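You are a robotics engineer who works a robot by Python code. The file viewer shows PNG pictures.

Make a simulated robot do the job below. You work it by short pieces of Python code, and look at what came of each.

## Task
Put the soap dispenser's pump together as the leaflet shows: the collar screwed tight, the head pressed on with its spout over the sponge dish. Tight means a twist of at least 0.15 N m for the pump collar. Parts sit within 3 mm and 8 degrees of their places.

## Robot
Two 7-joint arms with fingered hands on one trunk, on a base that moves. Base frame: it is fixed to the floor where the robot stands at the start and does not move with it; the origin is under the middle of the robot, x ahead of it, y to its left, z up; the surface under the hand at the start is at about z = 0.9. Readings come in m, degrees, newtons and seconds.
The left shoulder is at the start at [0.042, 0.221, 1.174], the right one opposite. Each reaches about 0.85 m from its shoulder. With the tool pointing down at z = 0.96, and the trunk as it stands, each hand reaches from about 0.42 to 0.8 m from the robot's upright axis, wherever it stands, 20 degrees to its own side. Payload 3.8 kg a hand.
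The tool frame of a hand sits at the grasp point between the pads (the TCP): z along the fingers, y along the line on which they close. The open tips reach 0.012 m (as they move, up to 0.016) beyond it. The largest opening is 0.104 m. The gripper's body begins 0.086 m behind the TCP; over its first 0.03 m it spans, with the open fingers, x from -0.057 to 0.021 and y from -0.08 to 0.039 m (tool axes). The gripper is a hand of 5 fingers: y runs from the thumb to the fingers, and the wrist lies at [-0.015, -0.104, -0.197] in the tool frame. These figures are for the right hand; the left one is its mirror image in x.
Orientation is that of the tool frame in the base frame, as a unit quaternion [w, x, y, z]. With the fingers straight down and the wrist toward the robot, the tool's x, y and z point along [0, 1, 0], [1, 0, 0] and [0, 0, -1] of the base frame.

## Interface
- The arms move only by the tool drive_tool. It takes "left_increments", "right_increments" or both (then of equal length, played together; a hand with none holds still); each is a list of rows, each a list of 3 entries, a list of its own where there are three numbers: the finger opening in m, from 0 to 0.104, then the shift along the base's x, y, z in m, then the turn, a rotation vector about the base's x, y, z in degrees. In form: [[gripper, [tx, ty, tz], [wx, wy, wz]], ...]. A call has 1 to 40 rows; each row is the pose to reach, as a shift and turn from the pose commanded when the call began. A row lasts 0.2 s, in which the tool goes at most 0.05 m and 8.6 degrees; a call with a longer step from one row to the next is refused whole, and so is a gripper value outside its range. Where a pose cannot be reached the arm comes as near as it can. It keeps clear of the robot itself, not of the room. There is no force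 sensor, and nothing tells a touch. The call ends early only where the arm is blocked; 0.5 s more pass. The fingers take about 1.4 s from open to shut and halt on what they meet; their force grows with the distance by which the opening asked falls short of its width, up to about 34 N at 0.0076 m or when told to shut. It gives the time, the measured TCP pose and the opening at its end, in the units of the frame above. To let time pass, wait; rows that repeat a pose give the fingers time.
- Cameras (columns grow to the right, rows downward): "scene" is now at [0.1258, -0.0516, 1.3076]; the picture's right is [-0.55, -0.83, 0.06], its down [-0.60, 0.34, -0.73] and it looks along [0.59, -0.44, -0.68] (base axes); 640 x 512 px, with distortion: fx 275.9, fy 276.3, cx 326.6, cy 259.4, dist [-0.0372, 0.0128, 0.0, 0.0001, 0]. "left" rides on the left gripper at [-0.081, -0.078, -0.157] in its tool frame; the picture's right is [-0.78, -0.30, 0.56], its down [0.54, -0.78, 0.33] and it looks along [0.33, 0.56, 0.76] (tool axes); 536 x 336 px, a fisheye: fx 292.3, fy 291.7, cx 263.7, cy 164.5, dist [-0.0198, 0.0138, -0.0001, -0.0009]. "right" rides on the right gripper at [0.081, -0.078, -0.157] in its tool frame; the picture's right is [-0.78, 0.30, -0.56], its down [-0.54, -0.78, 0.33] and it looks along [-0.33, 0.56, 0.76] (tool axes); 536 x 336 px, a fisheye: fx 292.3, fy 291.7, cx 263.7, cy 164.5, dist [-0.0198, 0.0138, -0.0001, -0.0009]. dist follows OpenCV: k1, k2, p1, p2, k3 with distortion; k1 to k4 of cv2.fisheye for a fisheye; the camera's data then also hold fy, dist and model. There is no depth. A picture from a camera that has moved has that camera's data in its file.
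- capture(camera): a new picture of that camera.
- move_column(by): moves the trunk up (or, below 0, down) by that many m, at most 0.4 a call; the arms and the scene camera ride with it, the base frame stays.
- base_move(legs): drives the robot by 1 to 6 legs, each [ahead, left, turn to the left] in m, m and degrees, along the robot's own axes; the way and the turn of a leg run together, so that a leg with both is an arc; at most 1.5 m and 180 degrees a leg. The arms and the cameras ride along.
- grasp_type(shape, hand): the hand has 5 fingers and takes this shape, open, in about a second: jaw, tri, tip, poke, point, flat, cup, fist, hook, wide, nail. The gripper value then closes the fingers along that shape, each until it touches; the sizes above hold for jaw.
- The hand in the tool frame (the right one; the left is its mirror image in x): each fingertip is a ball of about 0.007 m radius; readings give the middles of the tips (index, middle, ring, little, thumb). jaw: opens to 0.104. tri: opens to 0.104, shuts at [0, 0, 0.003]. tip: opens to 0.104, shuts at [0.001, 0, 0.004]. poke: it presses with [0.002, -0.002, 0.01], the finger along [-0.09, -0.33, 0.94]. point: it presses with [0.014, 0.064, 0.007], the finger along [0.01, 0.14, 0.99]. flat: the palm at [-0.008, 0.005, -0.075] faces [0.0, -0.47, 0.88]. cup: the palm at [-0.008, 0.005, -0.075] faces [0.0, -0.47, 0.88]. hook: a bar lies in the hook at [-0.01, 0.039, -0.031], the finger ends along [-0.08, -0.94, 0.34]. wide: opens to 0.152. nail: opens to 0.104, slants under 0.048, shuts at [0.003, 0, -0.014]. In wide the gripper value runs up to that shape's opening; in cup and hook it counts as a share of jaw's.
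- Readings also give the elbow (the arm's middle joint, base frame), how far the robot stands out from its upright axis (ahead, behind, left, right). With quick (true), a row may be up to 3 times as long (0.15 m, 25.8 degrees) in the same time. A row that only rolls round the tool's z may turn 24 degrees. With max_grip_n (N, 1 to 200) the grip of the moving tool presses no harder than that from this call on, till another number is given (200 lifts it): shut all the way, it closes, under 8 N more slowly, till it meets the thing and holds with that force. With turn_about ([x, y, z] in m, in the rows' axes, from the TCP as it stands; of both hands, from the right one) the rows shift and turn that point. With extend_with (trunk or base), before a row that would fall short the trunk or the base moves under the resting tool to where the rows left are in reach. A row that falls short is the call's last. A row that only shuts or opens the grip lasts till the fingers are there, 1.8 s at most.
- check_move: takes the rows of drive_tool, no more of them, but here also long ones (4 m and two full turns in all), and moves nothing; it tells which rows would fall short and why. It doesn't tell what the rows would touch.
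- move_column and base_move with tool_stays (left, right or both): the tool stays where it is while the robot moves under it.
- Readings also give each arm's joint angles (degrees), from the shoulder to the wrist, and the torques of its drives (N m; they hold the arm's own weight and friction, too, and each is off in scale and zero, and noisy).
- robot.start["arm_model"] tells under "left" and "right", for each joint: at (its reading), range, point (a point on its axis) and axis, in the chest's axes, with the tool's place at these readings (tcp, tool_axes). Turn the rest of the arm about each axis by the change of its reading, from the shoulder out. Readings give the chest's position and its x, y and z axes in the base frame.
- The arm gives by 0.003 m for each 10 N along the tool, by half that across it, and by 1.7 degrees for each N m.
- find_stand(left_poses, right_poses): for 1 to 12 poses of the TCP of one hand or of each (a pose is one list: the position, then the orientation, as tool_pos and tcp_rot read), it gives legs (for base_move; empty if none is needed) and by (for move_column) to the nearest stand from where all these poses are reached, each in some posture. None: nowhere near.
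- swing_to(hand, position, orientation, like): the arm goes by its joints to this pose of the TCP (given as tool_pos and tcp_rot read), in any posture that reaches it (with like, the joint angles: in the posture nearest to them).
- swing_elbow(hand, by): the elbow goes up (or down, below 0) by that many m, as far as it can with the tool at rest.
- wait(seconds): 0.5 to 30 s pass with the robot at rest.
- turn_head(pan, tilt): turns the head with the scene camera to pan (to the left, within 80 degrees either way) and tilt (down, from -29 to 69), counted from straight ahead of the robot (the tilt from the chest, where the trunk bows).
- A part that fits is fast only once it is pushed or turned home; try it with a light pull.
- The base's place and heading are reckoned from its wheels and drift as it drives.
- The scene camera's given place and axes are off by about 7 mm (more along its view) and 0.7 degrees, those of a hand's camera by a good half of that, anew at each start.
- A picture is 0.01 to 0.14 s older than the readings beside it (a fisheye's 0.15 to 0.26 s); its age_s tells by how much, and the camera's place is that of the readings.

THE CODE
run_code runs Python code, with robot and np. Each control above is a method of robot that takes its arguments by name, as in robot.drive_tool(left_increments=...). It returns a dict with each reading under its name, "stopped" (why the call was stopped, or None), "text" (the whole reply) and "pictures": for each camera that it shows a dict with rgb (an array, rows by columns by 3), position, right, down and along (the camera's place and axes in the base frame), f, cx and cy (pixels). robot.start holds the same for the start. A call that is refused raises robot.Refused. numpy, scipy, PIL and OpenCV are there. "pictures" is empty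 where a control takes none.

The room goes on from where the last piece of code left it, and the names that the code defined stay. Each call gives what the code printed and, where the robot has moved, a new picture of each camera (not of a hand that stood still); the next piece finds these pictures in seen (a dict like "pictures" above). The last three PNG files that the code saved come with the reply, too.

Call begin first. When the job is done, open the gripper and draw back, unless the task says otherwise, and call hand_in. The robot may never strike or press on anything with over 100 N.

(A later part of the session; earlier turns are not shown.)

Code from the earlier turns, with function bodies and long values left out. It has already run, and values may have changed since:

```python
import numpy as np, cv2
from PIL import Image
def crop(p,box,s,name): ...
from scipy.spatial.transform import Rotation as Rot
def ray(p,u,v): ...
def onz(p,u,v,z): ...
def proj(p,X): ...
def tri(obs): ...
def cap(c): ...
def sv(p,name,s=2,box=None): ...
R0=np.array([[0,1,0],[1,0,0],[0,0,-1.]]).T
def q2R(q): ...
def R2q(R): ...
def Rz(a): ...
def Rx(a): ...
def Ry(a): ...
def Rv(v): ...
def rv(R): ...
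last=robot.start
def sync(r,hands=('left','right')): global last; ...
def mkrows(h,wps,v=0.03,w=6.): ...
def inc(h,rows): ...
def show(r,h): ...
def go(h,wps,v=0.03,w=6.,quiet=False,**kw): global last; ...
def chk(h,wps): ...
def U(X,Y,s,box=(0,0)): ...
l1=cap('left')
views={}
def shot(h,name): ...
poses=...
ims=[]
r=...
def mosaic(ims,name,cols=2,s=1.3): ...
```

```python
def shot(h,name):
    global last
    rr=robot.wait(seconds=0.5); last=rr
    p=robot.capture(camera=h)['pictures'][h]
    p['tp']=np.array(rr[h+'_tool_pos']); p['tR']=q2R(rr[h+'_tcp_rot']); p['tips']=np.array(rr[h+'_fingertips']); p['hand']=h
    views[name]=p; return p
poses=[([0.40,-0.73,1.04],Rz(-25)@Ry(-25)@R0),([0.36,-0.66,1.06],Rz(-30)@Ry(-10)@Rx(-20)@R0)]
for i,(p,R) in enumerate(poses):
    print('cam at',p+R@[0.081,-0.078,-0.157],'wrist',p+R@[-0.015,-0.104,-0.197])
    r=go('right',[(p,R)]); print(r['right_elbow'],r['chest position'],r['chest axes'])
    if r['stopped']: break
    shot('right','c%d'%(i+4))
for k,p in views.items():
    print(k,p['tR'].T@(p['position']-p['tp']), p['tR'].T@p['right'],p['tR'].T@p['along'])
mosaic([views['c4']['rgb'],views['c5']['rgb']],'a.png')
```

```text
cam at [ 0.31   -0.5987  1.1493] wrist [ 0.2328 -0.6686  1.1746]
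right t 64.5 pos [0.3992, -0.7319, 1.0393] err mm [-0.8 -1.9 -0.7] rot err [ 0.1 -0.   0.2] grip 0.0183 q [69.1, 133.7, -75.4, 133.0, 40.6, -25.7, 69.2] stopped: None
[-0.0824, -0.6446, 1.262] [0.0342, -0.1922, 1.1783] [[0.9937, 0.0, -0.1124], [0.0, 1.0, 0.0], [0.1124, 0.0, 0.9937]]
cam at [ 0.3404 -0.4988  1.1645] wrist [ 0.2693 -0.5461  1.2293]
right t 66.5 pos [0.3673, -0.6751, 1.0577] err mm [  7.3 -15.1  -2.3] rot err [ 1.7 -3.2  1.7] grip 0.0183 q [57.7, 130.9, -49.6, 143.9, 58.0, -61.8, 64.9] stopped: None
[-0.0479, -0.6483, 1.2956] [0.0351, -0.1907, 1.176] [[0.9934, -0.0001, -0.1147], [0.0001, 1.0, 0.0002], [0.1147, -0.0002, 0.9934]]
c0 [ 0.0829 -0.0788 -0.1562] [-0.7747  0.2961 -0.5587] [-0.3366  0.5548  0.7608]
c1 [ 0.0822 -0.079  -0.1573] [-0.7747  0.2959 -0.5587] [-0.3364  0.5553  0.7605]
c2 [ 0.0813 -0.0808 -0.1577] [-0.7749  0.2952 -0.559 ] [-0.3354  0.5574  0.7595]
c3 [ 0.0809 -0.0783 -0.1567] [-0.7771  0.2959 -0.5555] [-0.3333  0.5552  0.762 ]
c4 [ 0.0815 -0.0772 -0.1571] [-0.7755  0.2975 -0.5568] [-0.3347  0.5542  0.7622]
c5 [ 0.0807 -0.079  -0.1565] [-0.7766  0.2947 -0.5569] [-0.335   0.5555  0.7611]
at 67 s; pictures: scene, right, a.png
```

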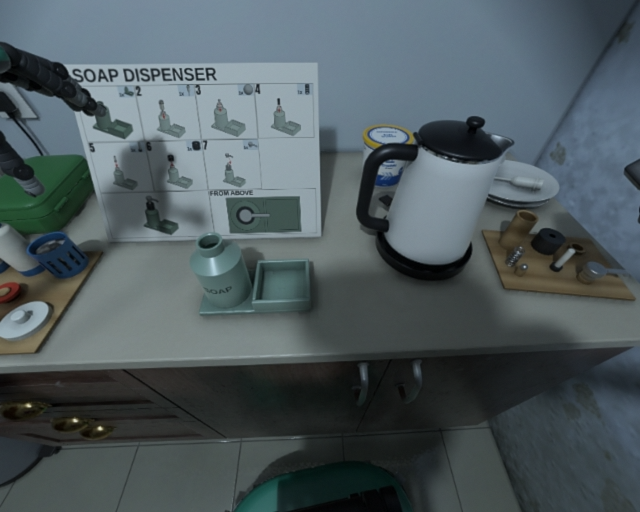

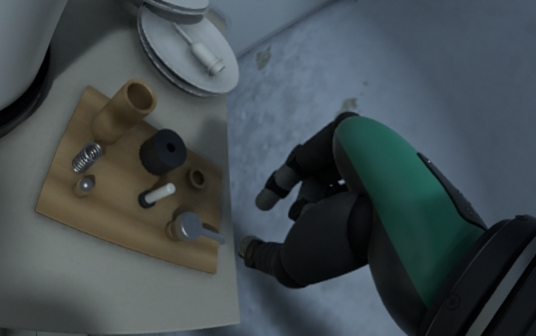

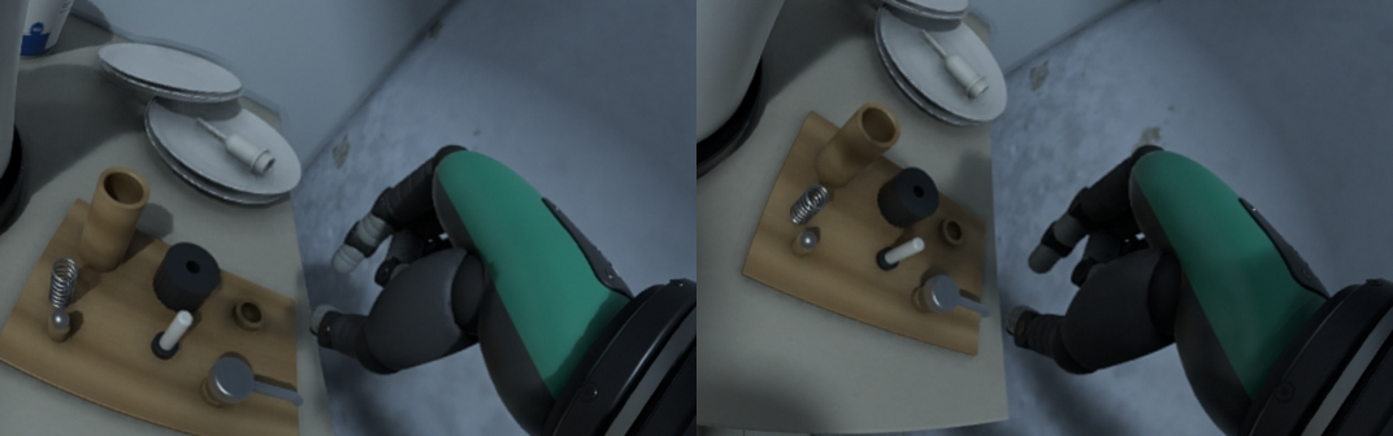

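```python
r=go('right',[([0.42,-0.73,1.10],Rz(-30)@R0)])
def M(X,Y,i): return ((X+.5)/1.3-.5-536*(i%2),(Y+.5)/1.3-.5-336*(i//2))
lab={
'hole':{'c0':M(222,243,0),'c1':M(924,190,1),'c2':M(163,730,2),'c3':M(875,731,3),'c4':M(193,266,0),'c5':M(919,189,1)},
'stand':{'c0':M(178,169,0),'c1':M(864,103,1),'c2':M(66,714,2),'c3':M(804,781,3),'c4':M(123,186,0),'c5':M(879,125,1)},
'ball':{'c0':M(106,243,0),'c1':M(784,211,1),'c2':M(73,832,2),'c3':M(862,864,3),'c4':M(58,320,0),'c5':M(810,237,1)},
'head':{'c0':M(200,335,0),'c1':M(916,306,1),'c2':M(227,830,2),'c3':M(967,777,3),'c4':M(232,377,0),'c5':M(942,293,1)},
'piston':{'c0':M(181,281,0),'c1':M(883,241,1),'c2':M(169,809,2),'c3':M(922,791,3),'c4':M(185,317,0),'c5':M(918,244,1)},
'spring':{'c0':M(120,209,0),'c1':M(796,166,1),'c2':M(56,800,2),'c3':M(836,850,3),'c4':M(64,267,0),'c5':M(818,195,1)},
}
pts={}
for k,o in lab.items():
    X,e=tri([(views[n],*uv) for n,uv in o.items()]); pts[k]=X; print(k,X,e)
def tile(names,X,half,s,name,cols=3,draw=None):
    ims=[]
    for n in names:
        p=views[n] if isinstance(n,str) else n
        u,v=proj(p,X); u0,v0=int(round(u))-half,int(round(v))-half
        im=Image.fromarray(p['rgb']).crop((u0,v0,u0+2*half,v0+2*half)).resize((2*half*s,2*half*s),Image.BICUBIC)
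        a=np.array(im)
        if draw is not None:
            for Q in draw:
                for q in np.atleast_2d(proj(p,Q)):
                    cv2.circle(a,(int(round((q[0]-u0+.5)*s-.5)),int(round((q[1]-v0+.5)*s-.5))),1,(255,0,0),-1)
        cv2.putText(a,'%s %d,%d'%(n if isinstance(n,str) else '',u0,v0),(3,14),0,0.5,(255,255,0),1)
        ims.append(a)
    mosaic(ims,name,cols,1)
cn=['c%d'%i for i in range(6)]
tile(cn,(pts['ball']+pts['spring'])/2,36,6,'a.png')
tile(cn,(pts['hole']+pts['piston'])/2,55,4,'b.png')
tile(cn,[0.645,-0.775,0.945],55,4,'c.png')
```

```text
right t 68.2 pos [0.4252, -0.7455, 1.0972] err mm [  5.2 -15.5  -2.8] rot err [ 2.1 -3.8  0.6] grip 0.0183 q [59.1, 119.5, -46.5, 110.5, 92.5, -56.8, 33.6] stopped: None
hole [ 0.4724 -0.6992  0.9367] [[-1.1, -1.1], [0.7, -0.2], [0.9, -2.2], [3.0, 0.1], [-1.3, -0.3], [-1.0, 0.5]]
stand [ 0.491  -0.6324  0.9762] [[-0.3, -1.4], [0.8, 0.2], [0.2, -1.3], [4.3, -0.3], [-1.2, 0.4], [-1.7, -1.5]]
ball [ 0.4189 -0.6076  0.923 ] [[-1.2, -2.5], [-0.1, -1.5], [-0.2, -1.3], [3.9, -2.1], [0.4, -0.2], [-2.2, 2.1]]
head [ 0.3878 -0.7188  0.9344] [[-1.4, 0.0], [-0.2, 0.4], [-1.3, -2.2], [3.0, -0.9], [-1.5, 0.6], [0.3, -0.9]]
piston [ 0.4178 -0.6818  0.9539] [[-1.1, -1.3], [0.9, -1.2], [0.3, -1.9], [3.5, -0.5], [-1.9, 1.1], [-0.7, 0.1]]
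spring [ 0.4444 -0.6057  0.9423] [[-1.3, -0.8], [0.5, -0.2], [-0.8, -2.2], [3.9, -1.2], [-1.0, 0.2], [-1.1, -0.6]]
at 68 s; pictures: scene, right, a.png, b.png, c.png
```

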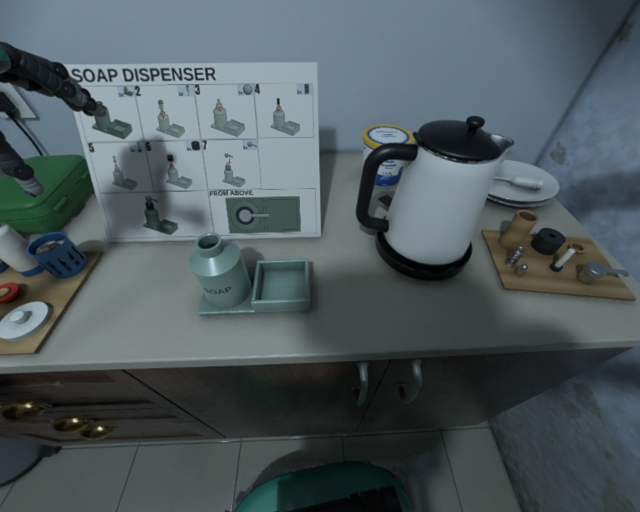

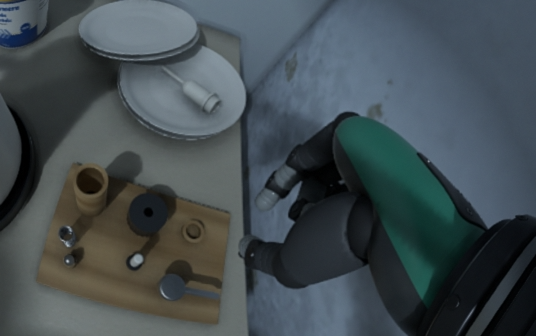

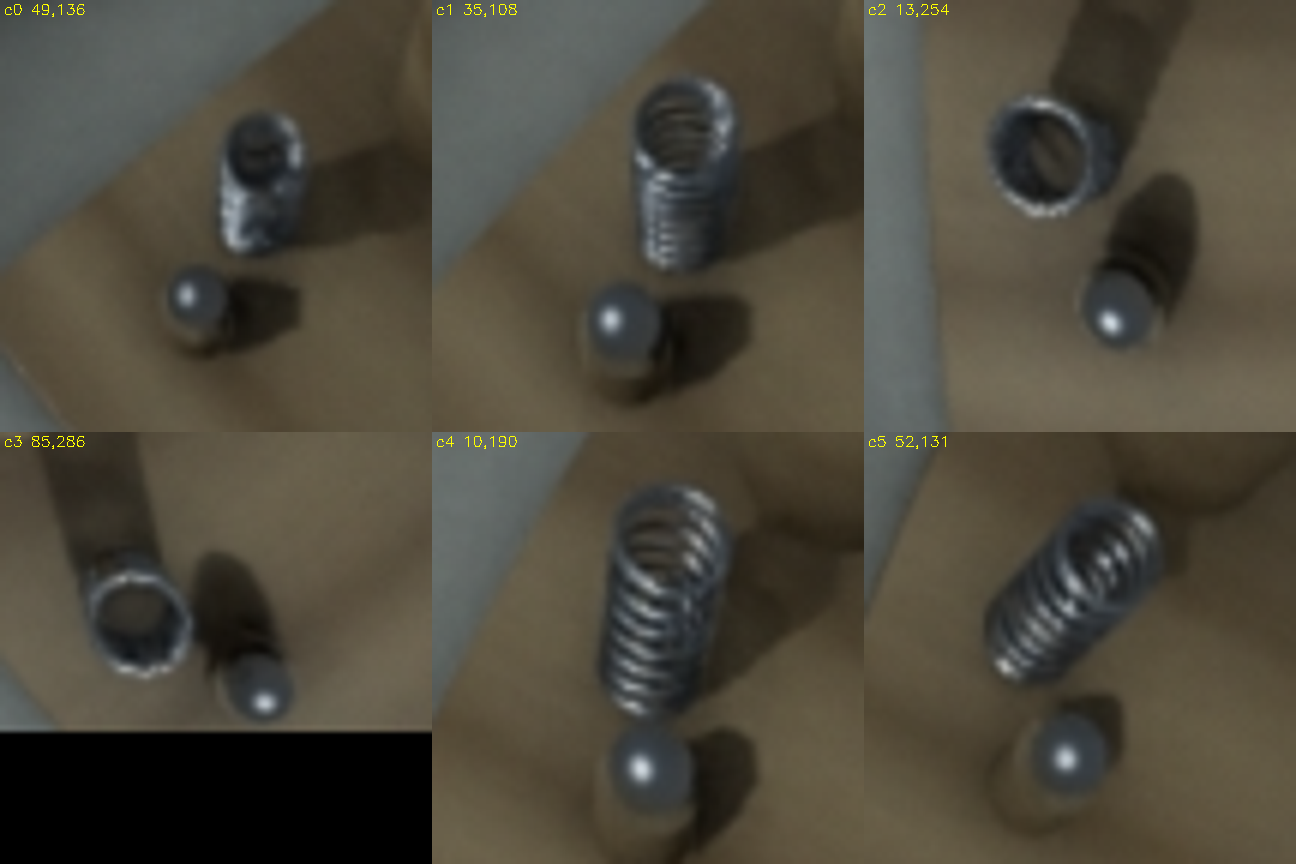

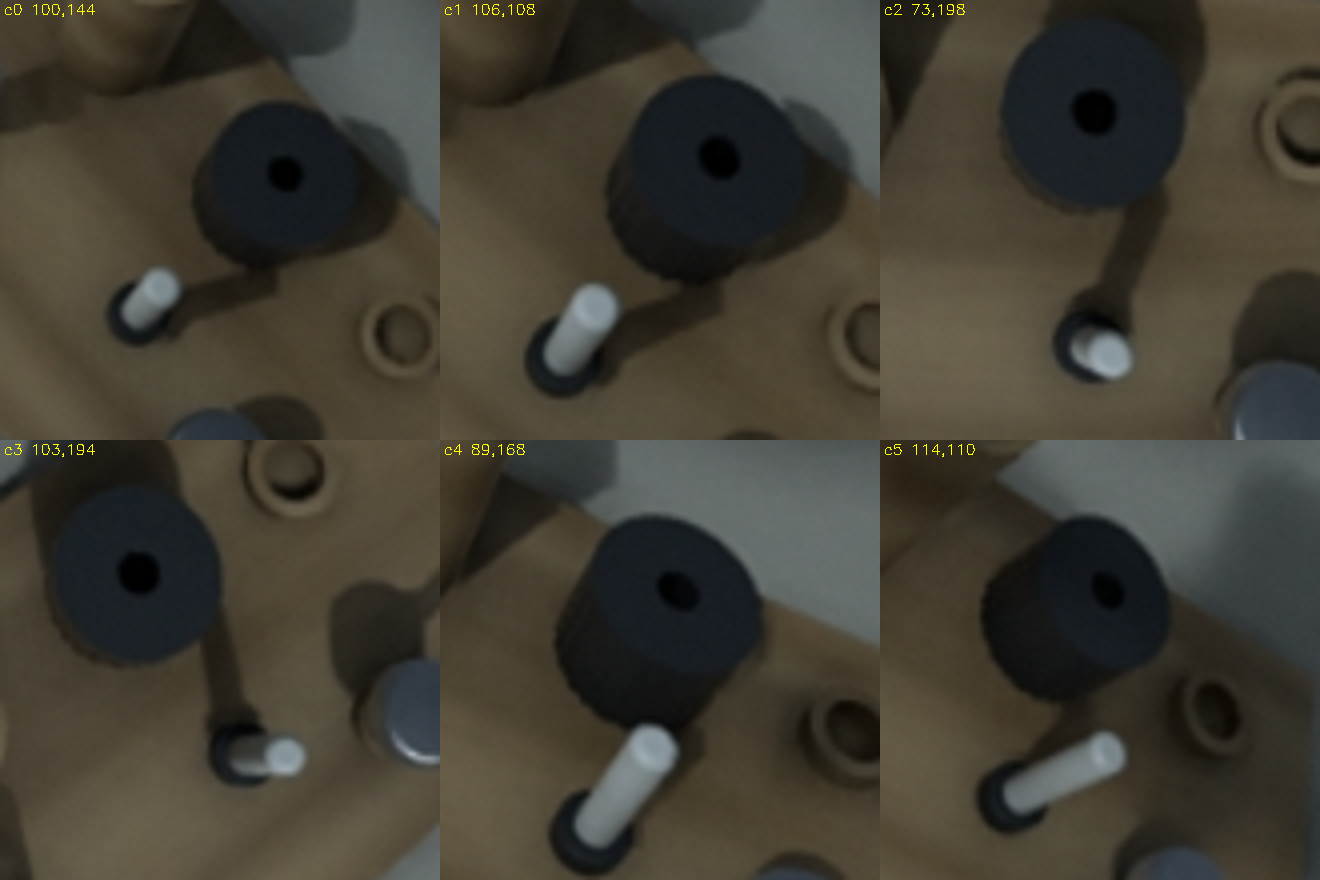

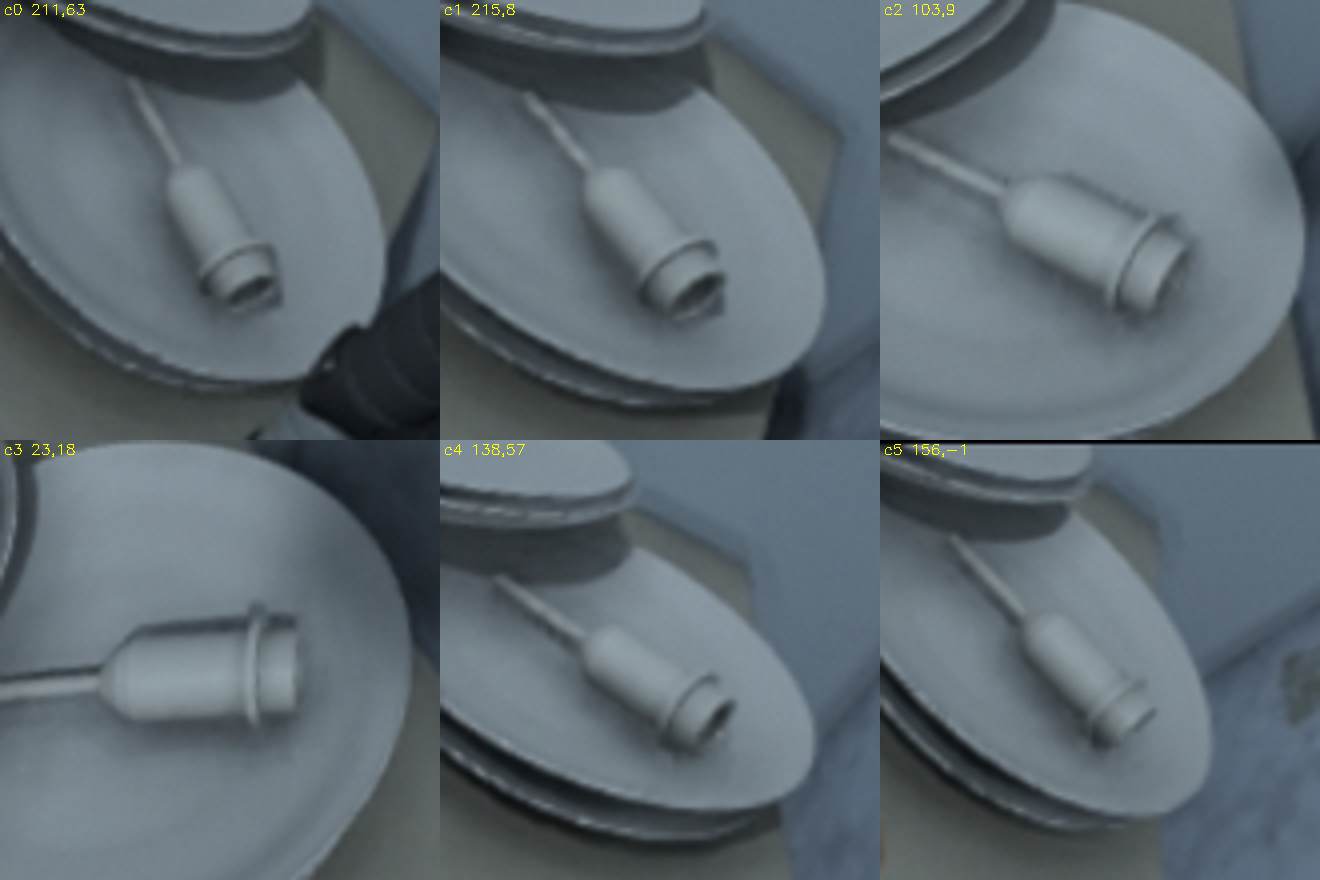

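```python
from scipy.optimize import least_squares
sync(last,('right',))
org_a=dict(c0=(49,136),c1=(35,108),c2=(13,254),c3=(85,286),c4=(10,190),c5=(52,131))
org_b=dict(c0=(100,144),c1=(106,108),c2=(73,198),c3=(103,194),c4=(89,168),c5=(114,110))
org_c=dict(c0=(211,63),c1=(215,8),c2=(103,9),c3=(23,18),c4=(138,57),c5=(156,-1))
def T(org,s,size,L,names=cn):
    return {n:U(xy[0]%size,xy[1]%size,s,org[n]) for n,xy in zip(names,L) if xy is not None}
lab['ball']=T(org_a,6,432,[(196,296),(624,320),(1118,309),(260,687),(651,767),(1070,754)])
lab['spring']=T(org_a,6,432,[(264,152),(685,127),(1042,156),(141,624),(673,540),(1110,556)])
lab['hole']=T(org_b,4,440,[(284.5,173.5),(719,158),(1094,112),(139,573),(678,592),(1108,591)])
lab['piston']=T(org_b,4,440,[(160,286),(596,306),(1110,357),(285,756),(655,747),(1107,750)])
lab['mouth']=T(org_c,4,440,[(252,292),(698,294),(1171,283),None,(716,724),(1137,728)])
lab['tubetip']=T(org_c,4,440,[(133,80),(526,94),(891,135),None,(498,580),(954,538)])
mount={'right':np.zeros(6),'left':np.zeros(6),'scene':np.zeros(6)}
def camR(p):
    Rm=np.stack([p['right'],p['down'],p['along']],1); u,_,vt=np.linalg.svd(Rm); return u@vt
def corr(p,m=None,d=None):
    # m: mount correction (cam frame; mm, deg); d: view correction (base frame; mm, deg)
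    if m is None: m=mount[p.get('hand','scene')]
    if d is None: d=p.get('d',np.zeros(6))
    Rm=camR(p); q=dict(p)
    pos=np.array(p['position'])+Rm@m[:3]/1000+d[:3]/1000
    Rm=Rv(d[3:])@Rm@Rv(m[3:])
    q['position']=pos;q['right'],q['down'],q['along']=Rm.T
    return q
def bundle(lab,hands=('right',),sp=0.35,extra=None,st=0.6,sr=0.15):
    vn=sorted({n for o in lab.values() for n in o}); pn=list(lab)
    X0=np.concatenate([tri([(corr(views[n]),*uv) for n,uv in lab[k].items()])[0] for k in pn])
    nh=len(hands)
    def unpack(x):
        m=dict(mount); m.update({h:x[6*i:6*i+6] for i,h in enumerate(hands)})
        D=dict(zip(vn,x[6*nh:6*nh+6*len(vn)].reshape(-1,6))); X=dict(zip(pn,x[6*nh+6*len(vn):].reshape(-1,3)/1000)); return m,D,X
    def f(x):
        m,D,X=unpack(x); res=[]
        C={n:corr(views[n],m[views[n]['hand']],D[n]) for n in vn}
        for k in pn:
            for n,uv in lab[k].items(): res+=list((proj(C[n],X[k])-uv)/sp)
        for h in hands: res+=list(m[h]/(np.array([3,3,3,.3,.3,.3])*(1.8 if h=='scene' else 1)))
        for n in vn: res+=list(D[n]/np.array([st]*3+[sr]*3))
        if extra: res+=list(extra(m))
        return np.array(res)
    x0=np.concatenate([mount[h] for h in hands]+[np.zeros(6*len(vn)),X0*1000])
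    s=least_squares(f,x0,loss='soft_l1',f_scale=2)
    m,D,X=unpack(s.x); cov=np.linalg.inv(s.jac.T@s.jac); sd=np.sqrt(np.diag(cov))
    for i,h in enumerate(hands): print(h,'mount',np.round(m[h],2),'+-',np.round(sd[6*i:6*i+6],2))
    for n in vn: print(n,np.round(D[n],2))
    for i,k in enumerate(pn):
        e=[proj(corr(views[n],m[views[n]['hand']],D[n]),X[k])-uv for n,uv in lab[k].items()]
        print(k,X[k],'+-',np.round(sd[6*nh+6*len(vn)+3*i:][:3],1),'rms px',np.round(np.sqrt(np.mean(np.square(e))),2))
    return m,D,X
m,D,X=bundle(lab)
```

```text
right mount [ 1.62 -0.28  1.23  0.53  0.13  0.48] +- [1.34 1.48 2.19 0.26 0.21 0.25]
c0 [-0.5  -0.09  0.27 -0.01  0.16 -0.04]
c1 [ 0.13 -0.37  0.03 -0.02  0.01 -0.07]
c2 [ 0.54  0.34 -0.35  0.   -0.16 -0.  ]
c3 [-0.48 -0.19 -0.19 -0.05  0.09 -0.03]
c4 [ 0.14  0.22 -0.3   0.09 -0.16  0.02]
c5 [ 0.14  0.09  0.57 -0.08  0.05  0.16]
hole [ 0.4742 -0.701   0.9405] +- [1.  1.  1.9] rms px 0.18
stand [ 0.493  -0.6345  0.9805] +- [1.2 1.2 1.7] rms px 0.54
ball [ 0.422  -0.6096  0.928 ] +- [1.1 1.4 1.9] rms px 0.08
head [ 0.3912 -0.7197  0.9386] +- [0.9 1.  1.9] rms px 0.43
piston [ 0.4206 -0.6834  0.9587] +- [0.9 1.  1.8] rms px 0.32
spring [ 0.4468 -0.6083  0.9448] +- [1.1 1.4 1.8] rms px 0.31
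mouth [ 0.6271 -0.7971  0.947 ] +- [2.5 1.7 2.8] rms px 0.27
tubetip [ 0.7093 -0.7229  0.9228] +- [3.4 1.7 3.1] rms px 0.31
at 68 s; pictures: none, as the robot has not moved
```

```python
mount['right']=m['right'].copy()
# nominal mounts (tool frame), averaged
def nom(h):
    vs=[p for p in views.values() if p['hand']==h]
    t=np.mean([p['tR'].T@(p['position']-p['tp']) for p in vs],0)
    Rm=Rot.from_matrix([p['tR'].T@camR(p) for p in vs]).mean().as_matrix(); return t,Rm
NOM={'right':(np.array([0.081,-0.078,-0.157]),nom('right')[1])}
print(nom('right'))
def toolcam(p,m=None):
    q=dict(p); t,Rm=NOM[p['hand']]; q['position']=t; q['right'],q['down'],q['along']=Rm.T
    return corr(q,m,np.zeros(6))
def sph(p,c,r,n=40):
    d=c-p['position']; L=np.linalg.norm(d); d=d/L; a=np.cross(d,[0.3,0.5,0.8]);a/=np.linalg.norm(a);b=np.cross(d,a)
    t=np.linspace(0,2*np.pi,n,endpoint=False)[:,None]
    return c-d*r*r/L+r*np.sqrt(1-r*r/L/L)*(np.cos(t)*a+np.sin(t)*b)
def circ(c,r,nrm=(0,0,1),n=40):
    d=np.array(nrm,float);d/=np.linalg.norm(d); a=np.cross(d,[0.31,0.52,0.8]);a/=np.linalg.norm(a);b=np.cross(d,a)
    t=np.linspace(0,2*np.pi,n,endpoint=False)[:,None]
    return np.array(c)+r*(np.cos(t)*a+np.sin(t)*b)
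def tile1(p,X,half,s,draw=(),label='',gain=1.0):
    u,v=proj(p,X) if len(X)==3 else X; u0,v0=int(round(u))-half,int(round(v))-half
    a=np.array(Image.fromarray(p['rgb']).crop((u0,v0,u0+2*half,v0+2*half)).resize((2*half*s,2*half*s),Image.BICUBIC))
    if gain!=1: a=np.clip(255*(a/255.)**(1/gain),0,255).astype(np.uint8)
    for j,Q in enumerate(draw):
        for q in np.atleast_2d(proj(p,Q)):
            cv2.circle(a,(int(round((q[0]-u0+.5)*s-.5)),int(round((q[1]-v0+.5)*s-.5))),1,[(255,0,0),(0,255,0),(255,255,0),(0,255,255),(255,0,255)][j%5],-1)
    cv2.putText(a,'%s %d,%d'%(label,u0,v0),(3,14),0,0.5,(255,255,0),1)
    return a
ims=[]
for i,g in enumerate((0.03,0.012,0.005)):
    go('right',[(None,None,g),(None,)],quiet=True); p=shot('right','f%d'%i); print(p['tips'][[0,4]],last['right_grip_width'])
    q=toolcam(p); ims.append(tile1(q,[0,0,0.003],36,6,[sph(q,p['tips'][0],0.007),sph(q,p['tips'][4],0.007)],gain=1.4))
for i in range(3):
    p=views['f%d'%i]; ims.append(tile1(toolcam(p),[0,0,0.003],36,6,gain=1.4))
mosaic(ims,'a.png',3,1)
```

```text
(array([ 0.0816, -0.0788, -0.1569]), array([[-0.7756, -0.5349, -0.3352],
       [ 0.2959, -0.7771,  0.5554],
       [-0.5576,  0.3316,  0.761 ]]))
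[[ 0.0001  0.022   0.0037]
 [-0.0005 -0.0228  0.0031]] 0.0268
[[ 0.0012  0.0118  0.0047]
 [-0.0004 -0.0143  0.0029]] 0.0093
[[ 0.0013  0.0095  0.0049]
 [ 0.0002 -0.0105  0.0027]] 0.0037
at 73 s; pictures: scene, right, a.png
```

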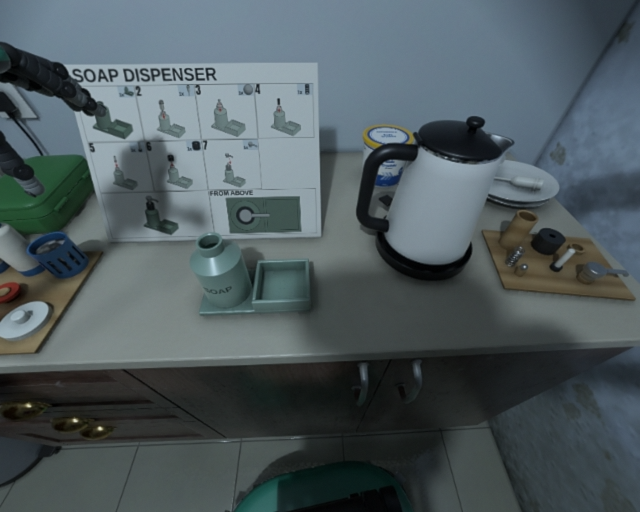

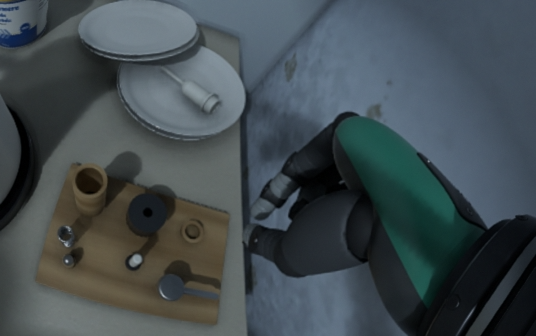

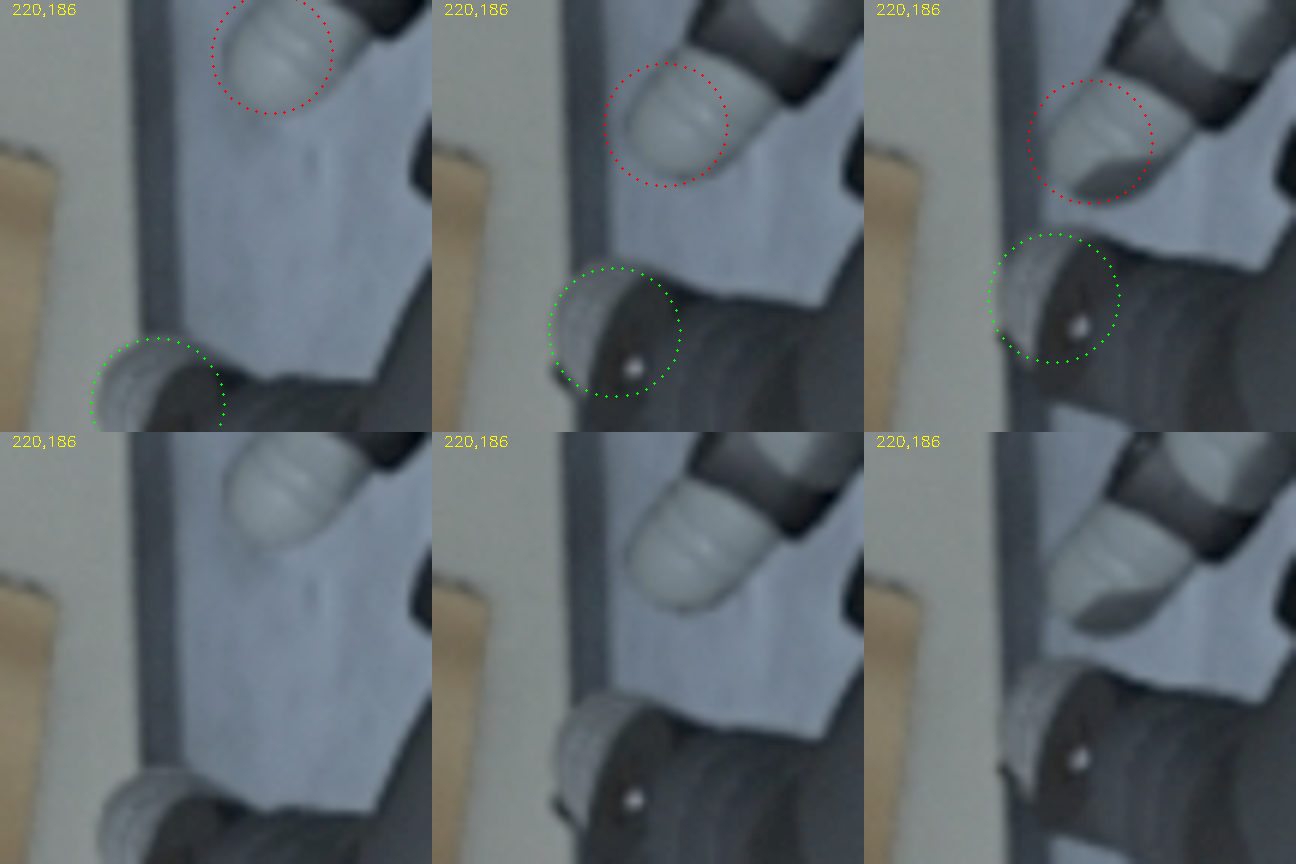

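```python
fobs=[('f0',0,(279,57)),('f1',0,(251,125)),('f2',0,(236,147)),('f0',4,(164,401)),('f1',4,(190,326)),('f2',4,(202,294))]
def extra(m):
    out=[]
    for n,i,xy in fobs:
        p=views[n]; out+=list((proj(toolcam(p,m[p['hand']]),p['tips'][i])-U(*xy,6,(220,186)))/1.0)
    return out
m,D,X=bundle(lab,extra=extra); mount['right']=m['right'].copy()
Rp=Rz(-48)@Rx(20)@R0
go('right',[(None,None,0.04)],quiet=True)
poses=[([0.60,-0.78,1.06],Rp),([0.645,-0.80,1.01],Rz(-65)@Rx(5)@R0),([0.60,-0.82,1.01],Rz(-35)@Rx(20)@R0)]
chk('right',poses)
ims=[]
for i,(p,R) in enumerate(poses):
    r=go('right',[(p,R)]); print(r['right_elbow'])
    if r['stopped']: break
    ims.append(shot('right','p%d'%i)['rgb'])
mosaic(ims,'a.png')
```

```text
right mount [ 0.6  -0.15  0.82  0.56  0.12  0.45] +- [0.72 1.02 1.79 0.26 0.21 0.24]
c0 [-0.31 -0.14  0.27 -0.02  0.12 -0.05]
c1 [ 0.35 -0.49 -0.05 -0.04 -0.   -0.08]
c2 [ 0.5   0.27 -0.31 -0.02 -0.16 -0.01]
c3 [-0.67 -0.1  -0.18 -0.03  0.14 -0.04]
c4 [ 0.04  0.22 -0.31  0.09 -0.15  0.01]
c5 [ 0.05  0.21  0.63 -0.07  0.04  0.17]
hole [ 0.4745 -0.7003  0.9394] +- [0.8 0.9 1.5] rms px 0.18
stand [ 0.4934 -0.6336  0.9795] +- [1.  1.1 1.2] rms px 0.55
ball [ 0.4221 -0.6087  0.9269] +- [0.9 1.2 1.4] rms px 0.09
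head [ 0.3913 -0.7191  0.9375] +- [0.7 0.9 1.5] rms px 0.43
piston [ 0.4208 -0.6827  0.9577] +- [0.7 0.9 1.3] rms px 0.33
spring [ 0.447  -0.6073  0.9438] +- [0.9 1.2 1.3] rms px 0.3
mouth [ 0.6283 -0.7967  0.9458] +- [2.4 1.6 2.3] rms px 0.28
tubetip [ 0.7107 -0.7222  0.9215] +- [3.3 1.6 2.8] rms px 0.32
every row is in reach
right fingertips at the last pose, as now bent (base frame): [[0.625, -0.834, 1.007], [0.585, -0.838, 1.052], [0.572, -0.851, 1.054], [0.563, -0.86, 1.055], [0.58, -0.803, 1.008]]
right t 75.8 pos [0.6013, -0.7788, 1.0601] err mm [1.3 1.2 0.1] rot err [ 0.2  0.4 -0.1] grip 0.0377 q [59.1, 73.3, -29.2, 74.5, 61.7, -70.9, 47.1] stopped: None
[0.1678, -0.6888, 1.1371]
right t 77.6 pos [0.6461, -0.8005, 1.0114] err mm [ 1.1 -0.5  1.4] rot err [ 0.1  0.1 -0.4] grip 0.0377 q [77.0, 52.0, -41.6, 50.2, 32.0, -80.0, 54.1] stopped: None
[0.2654, -0.631, 1.1303]
right t 79.8 pos [0.6022, -0.8202, 1.0098] err mm [ 2.2 -0.2 -0.2] rot err [-0.3  0.  -0.3] grip 0.0377 q [57.8, 68.7, -26.5, 57.3, 72.0, -63.7, 18.7] stopped: None
[0.1802, -0.68, 1.1217]
at 80 s; pictures: scene, right, a.png
```

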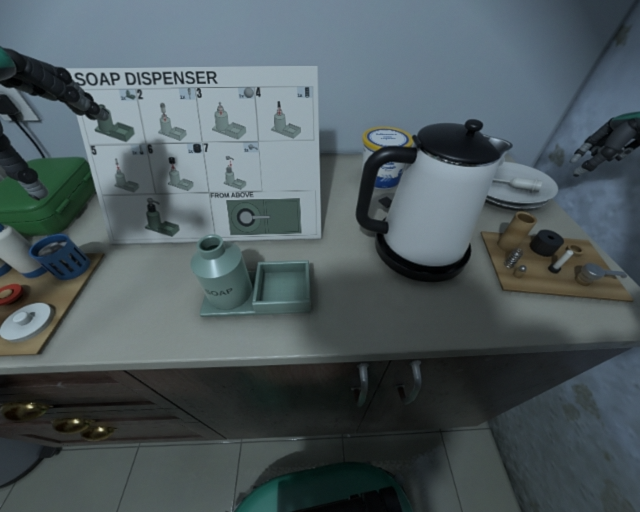

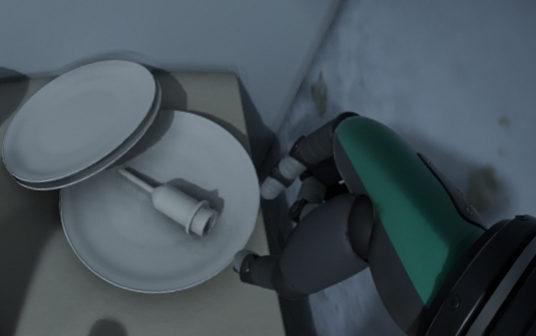

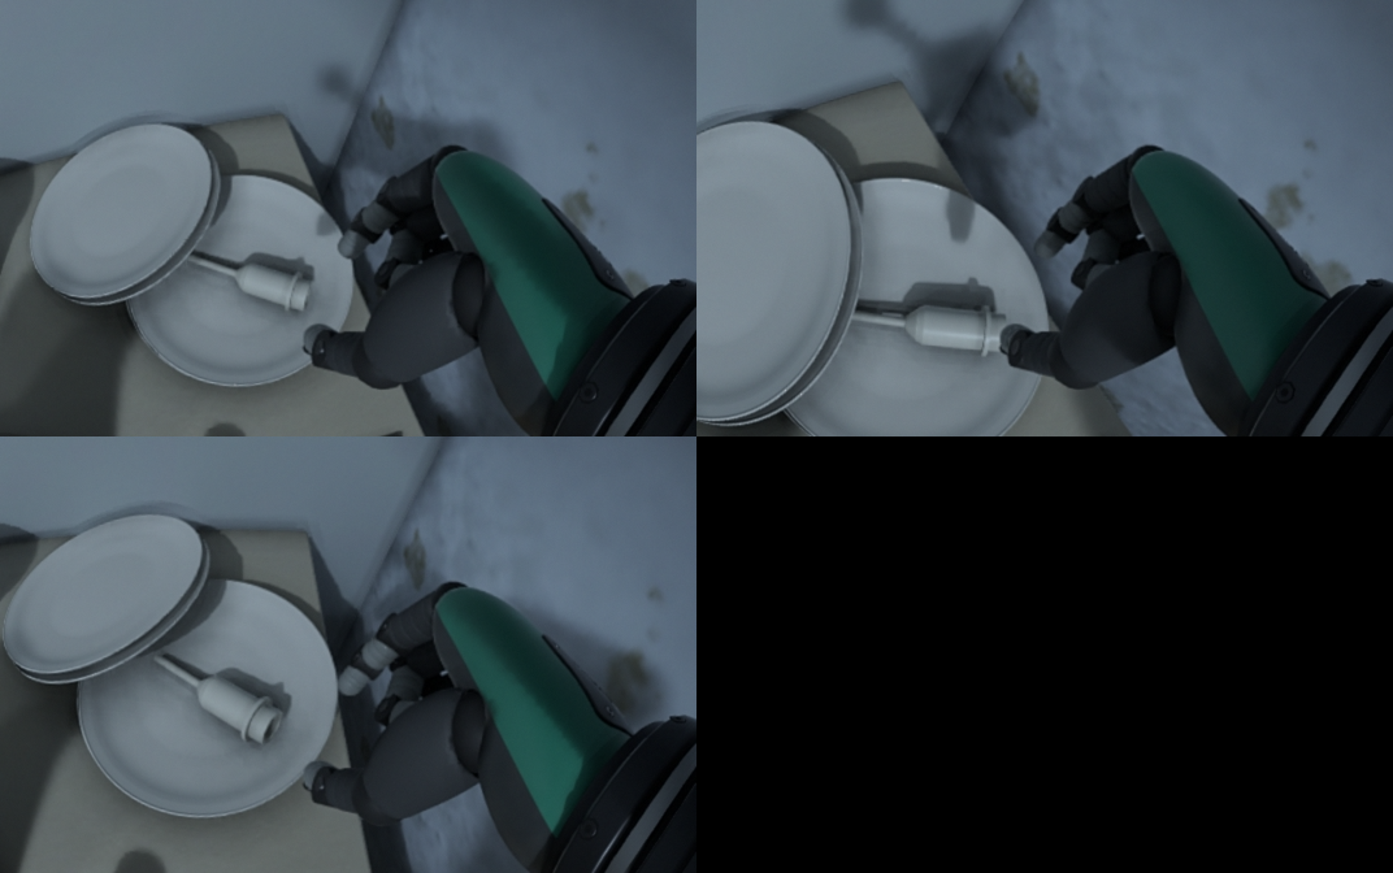

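```python
for n in D: views[n]['d']=D[n]
ims=[tile1(corr(views[n]),[0.662,-0.767,0.936],65,5,label=n,gain=1.2) for n in('p0','p1','p2','c3')]
mosaic(ims,'a.png',2,1)
```

```text
at 80 s; pictures: a.png
```

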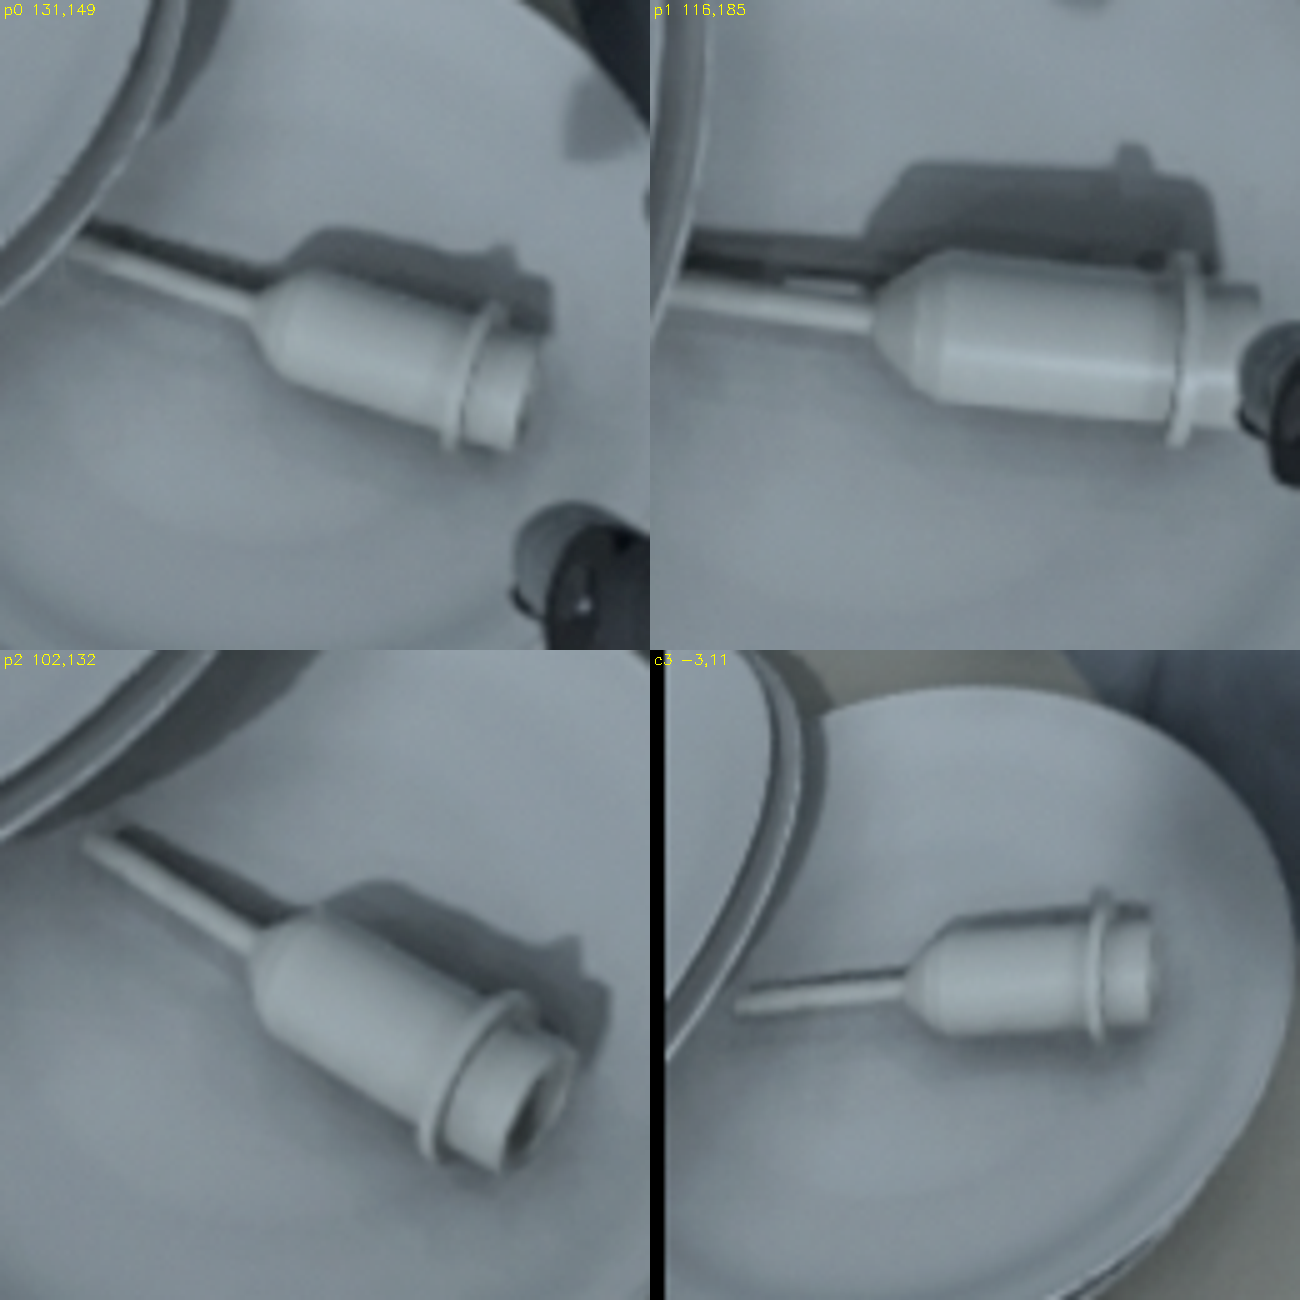

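```python
org=dict(p0=(131,149),p1=(116,185),p2=(102,132),c3=(-3,11)); nn=['p0','p1','p2','c3']
lab['mouth'].update(T(org,5,650,[(525,400),None,(537,1111),(1154,969)],nn))
lab['tubetip'].update(T(org,5,650,[None,None,(88,843),(737,1005)],nn))
lab['flange']=T(org,5,650,[(474,377),(1182,349),(476,1077),(1099,970)],nn)
lab['joint']=T(org,5,650,[(256,310),(874,320),(255,940),(908,989)],nn)
m,D,X=bundle(lab,extra=extra); mount['right']=m['right'].copy()
for n in D: views[n]['d']=D[n]
ax=X['tubetip']-X['mouth']; Lb=np.linalg.norm(ax); ax/=Lb
print('len',Lb,'axis',ax,'az',np.degrees(np.arctan2(ax[1],ax[0])),'el',np.degrees(np.arcsin(ax[2])))
for k in('flange','joint'): d=X[k]-X['mouth']; print(k,d@ax,d-(d@ax)*ax)
def body(m0,ax):
    return [circ(m0,0.011,ax),circ(m0+ax*0.0115,0.015,ax),circ(m0+ax*0.05,0.011,ax),circ(m0+ax*Lb,0.0025,ax,10)]
ims=[tile1(corr(views[n]),[0.662,-0.767,0.936],65,5,body(X['mouth'],ax),label=n,gain=1.2) for n in nn]
mosaic(ims,'a.png',2,1)
# plate rims
def fitcirc(obs,c0,r0):
    def f(x):
        nrm=np.array([x[4],x[5],1.]);nrm/=np.linalg.norm(nrm);res=[]
        for p,u,v in obs:
            d=ray(p,u,v);o=p['position'];Q=o+d*((x[:3]-o)@nrm)/(d@nrm);res.append((np.linalg.norm(Q-x[:3])-x[3])*1000)
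        return res
    s=least_squares(f,list(c0)+[r0,0,0]);return s.x,np.round(s.fun,1)
C={n:corr(views[n]) for n in views}
print('lower',fitcirc([(C['p2'],*M(*xy,2)) for xy in[(78,710),(110,778),(210,816),(300,780),(337,690),(300,610),(225,580)]]+[(C['c0'],*M(*xy,0)) for xy in[(260,120),(290,175),(350,205),(398,175),(385,120)]]+[(C['c2'],*M(*xy,2)) for xy in[(75,520),(110,577),(180,594),(250,570),(271,520),(240,465)]],[0.67,-0.77,0.94],0.09))
print('upper',fitcirc([(C['p0'],*M(*xy,0)) for xy in[(30,235),(75,160),(155,124),(210,170),(170,255),(90,297)]]+[(C['c0'],*M(*xy,0)) for xy in[(245,35),(285,13),(350,38),(375,75),(345,94),(280,75)]],[0.76,-0.68,0.95],0.09))
```

```text
right mount [ 0.95 -1.04  2.05  0.24  0.03  0.57] +- [0.61 0.77 1.48 0.17 0.16 0.18]
c0 [-0.16 -0.16  0.22 -0.01  0.14 -0.05]
c1 [ 0.18 -0.43  0.07 -0.02  0.01 -0.08]
c2 [ 0.46  0.18 -0.54 -0.05 -0.09 -0.  ]
c3 [-1.04 -0.31 -0.05 -0.08  0.1  -0.07]
c4 [-0.14  0.26 -0.4   0.08 -0.13 -0.04]
c5 [ 0.26  0.16  0.57 -0.07  0.07  0.17]
p0 [ 0.02 -0.08  0.25 -0.04 -0.03  0.03]
p1 [-0.06  0.18 -0.16  0.06  0.   -0.04]
p2 [ 0.28  0.18  0.02  0.05 -0.08  0.04]
hole [ 0.474  -0.7007  0.9392] +- [0.6 0.8 1.1] rms px 0.18
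stand [ 0.4932 -0.6344  0.9794] +- [0.7 0.9 1.1] rms px 0.58
ball [ 0.4221 -0.6091  0.9272] +- [0.7 1.  1.1] rms px 0.1
head [ 0.3909 -0.7191  0.9375] +- [0.6 0.8 1.1] rms px 0.46
piston [ 0.4205 -0.6829  0.9577] +- [0.6 0.8 1. ] rms px 0.31
spring [ 0.4469 -0.6079  0.944 ] +- [0.7 1.  1.1] rms px 0.28
mouth [ 0.6275 -0.7979  0.9443] +- [0.8 0.8 1.5] rms px 0.34
tubetip [ 0.7062 -0.7228  0.9224] +- [1.2 0.9 1.7] rms px 0.41
flange [ 0.6368 -0.7895  0.9427] +- [0.7 0.8 1.6] rms px 0.39
joint [ 0.6733 -0.755   0.9313] +- [0.8 0.8 1.8] rms px 0.49
len 0.1109585720742386 axis [ 0.7092  0.6767 -0.1978] az 43.65324983970239 el -11.40857858262229
flange 0.012545051465855772 [ 0.0004 -0.0002  0.0009]
joint 0.064100550769353 [ 0.0004 -0.0005 -0.0003]
lower (array([ 0.675 , -0.7568,  0.9352,  0.0981,  0.0464,  0.0935]), array([ 1. , -1.9, -1.5,  1.7,  0.4, -0.6, -2.1,  0.7, -0.2,  1.1, -1.5,
       -0.1,  1.2,  0.2, -1.3,  0.6, -0.4,  2.8]))
upper (array([ 0.7763, -0.6717,  0.9442,  0.0949,  0.1378,  0.2032]), array([ 4.2, -8. , -0.1,  2.4, -5.2, -3.5,  1.2,  2.1,  2.5,  0.4,  1.3,
        2.8]))
at 80 s; pictures: a.png
```

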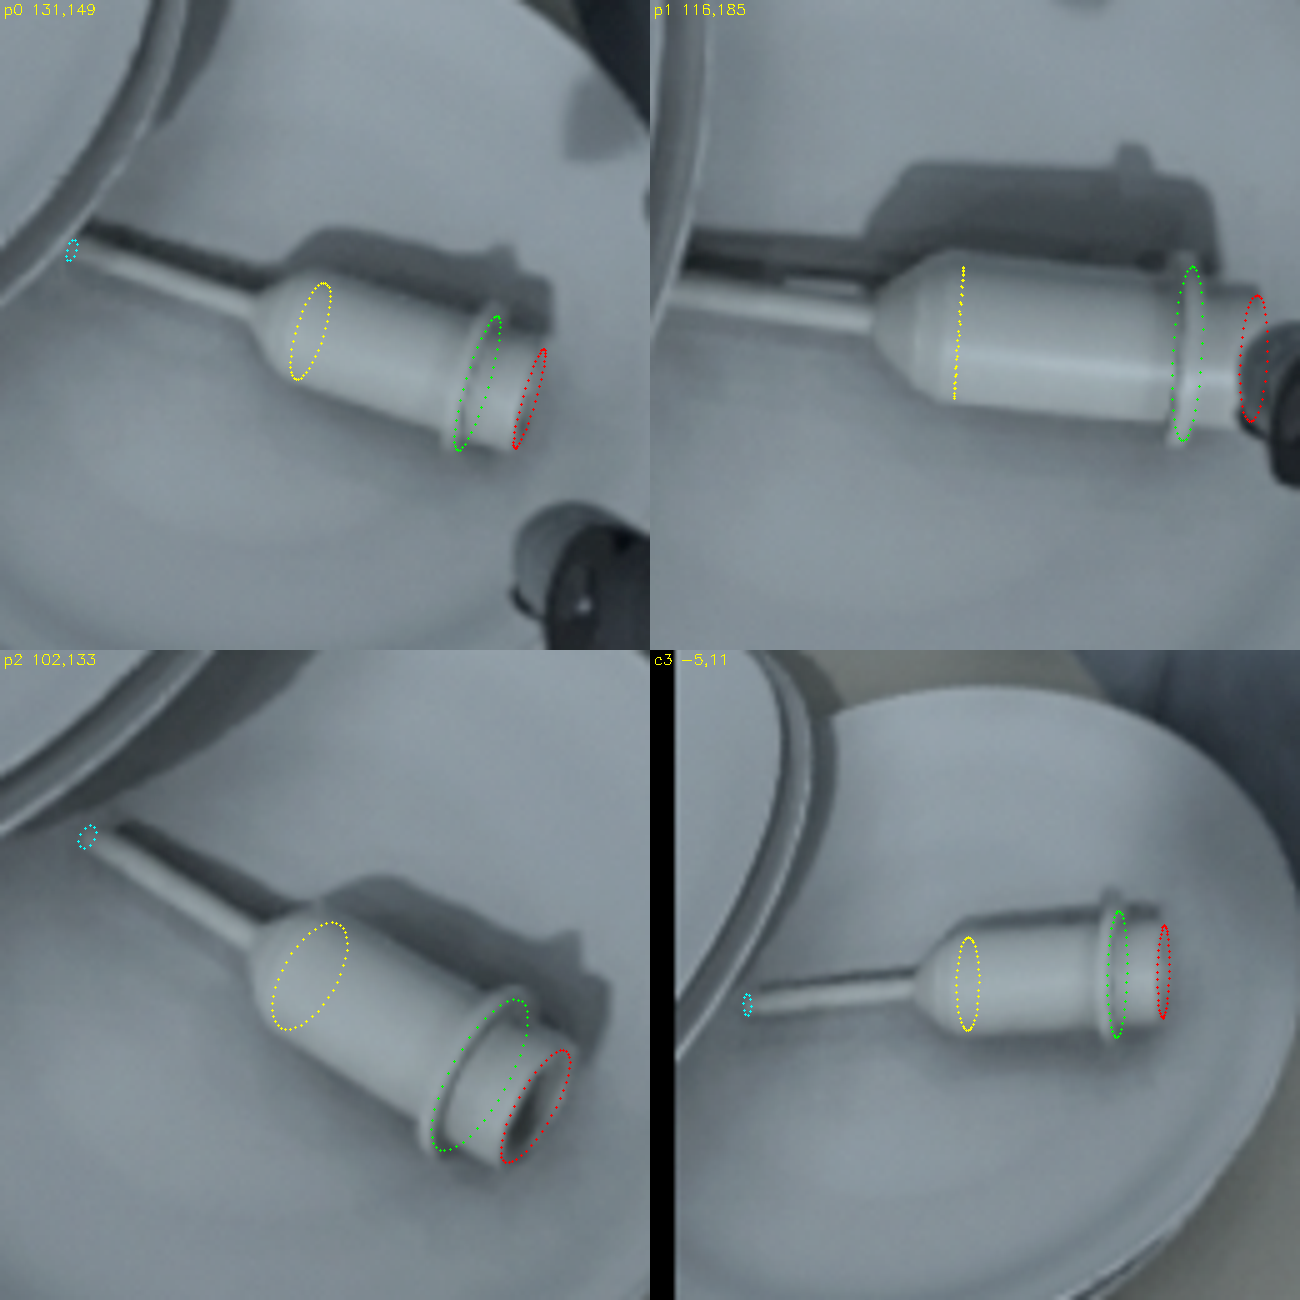

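```python
Rp=Rz(43.65-90)@Rx(20)@R0
G=X['mouth']+0.025*ax; Tg=G-0.0035*Rp[:,2]
print(G,Tg)
go('right',[(Tg-0.07*Rp[:,2],Rp,0.044)])
r=go('right',[(Tg-0.028*Rp[:,2],Rp)],v=0.015)
p=shot('right','p3'); q=corr(p); print(p['tips'][[0,4]])
def body(m0,ax):
    return [circ(m0,0.0125,ax),circ(m0+ax*0.013,0.0165,ax),circ(m0+ax*0.053,0.0125,ax),circ(m0+ax*Lb,0.0025,ax,10)]
Image.fromarray(tile1(q,G,90,5,body(X['mouth'],ax),gain=1.2)).save('a.png')
```

```text
[ 0.6452 -0.7809  0.9394] [ 0.6443 -0.7818  0.9427]
right t 81.3 pos [0.6297, -0.7987, 1.0088] err mm [ 2.7 -0.4  0.4] rot err [-0.1  0.1 -0. ] grip 0.042 q [59.6, 66.1, -30.1, 62.5, 59.4, -64.0, 39.2] stopped: None
right t 82.3 pos [0.6379, -0.7892, 0.9682] err mm [ 0.5 -0.8 -0.8] rot err [-0.   0.2 -0. ] grip 0.042 q [56.0, 64.2, -30.6, 62.0, 58.2, -59.8, 41.0] stopped: None
[[-0.0006  0.0289  0.0039]
 [-0.0004 -0.0307  0.0034]]
at 83 s; pictures: scene, right, a.png
```

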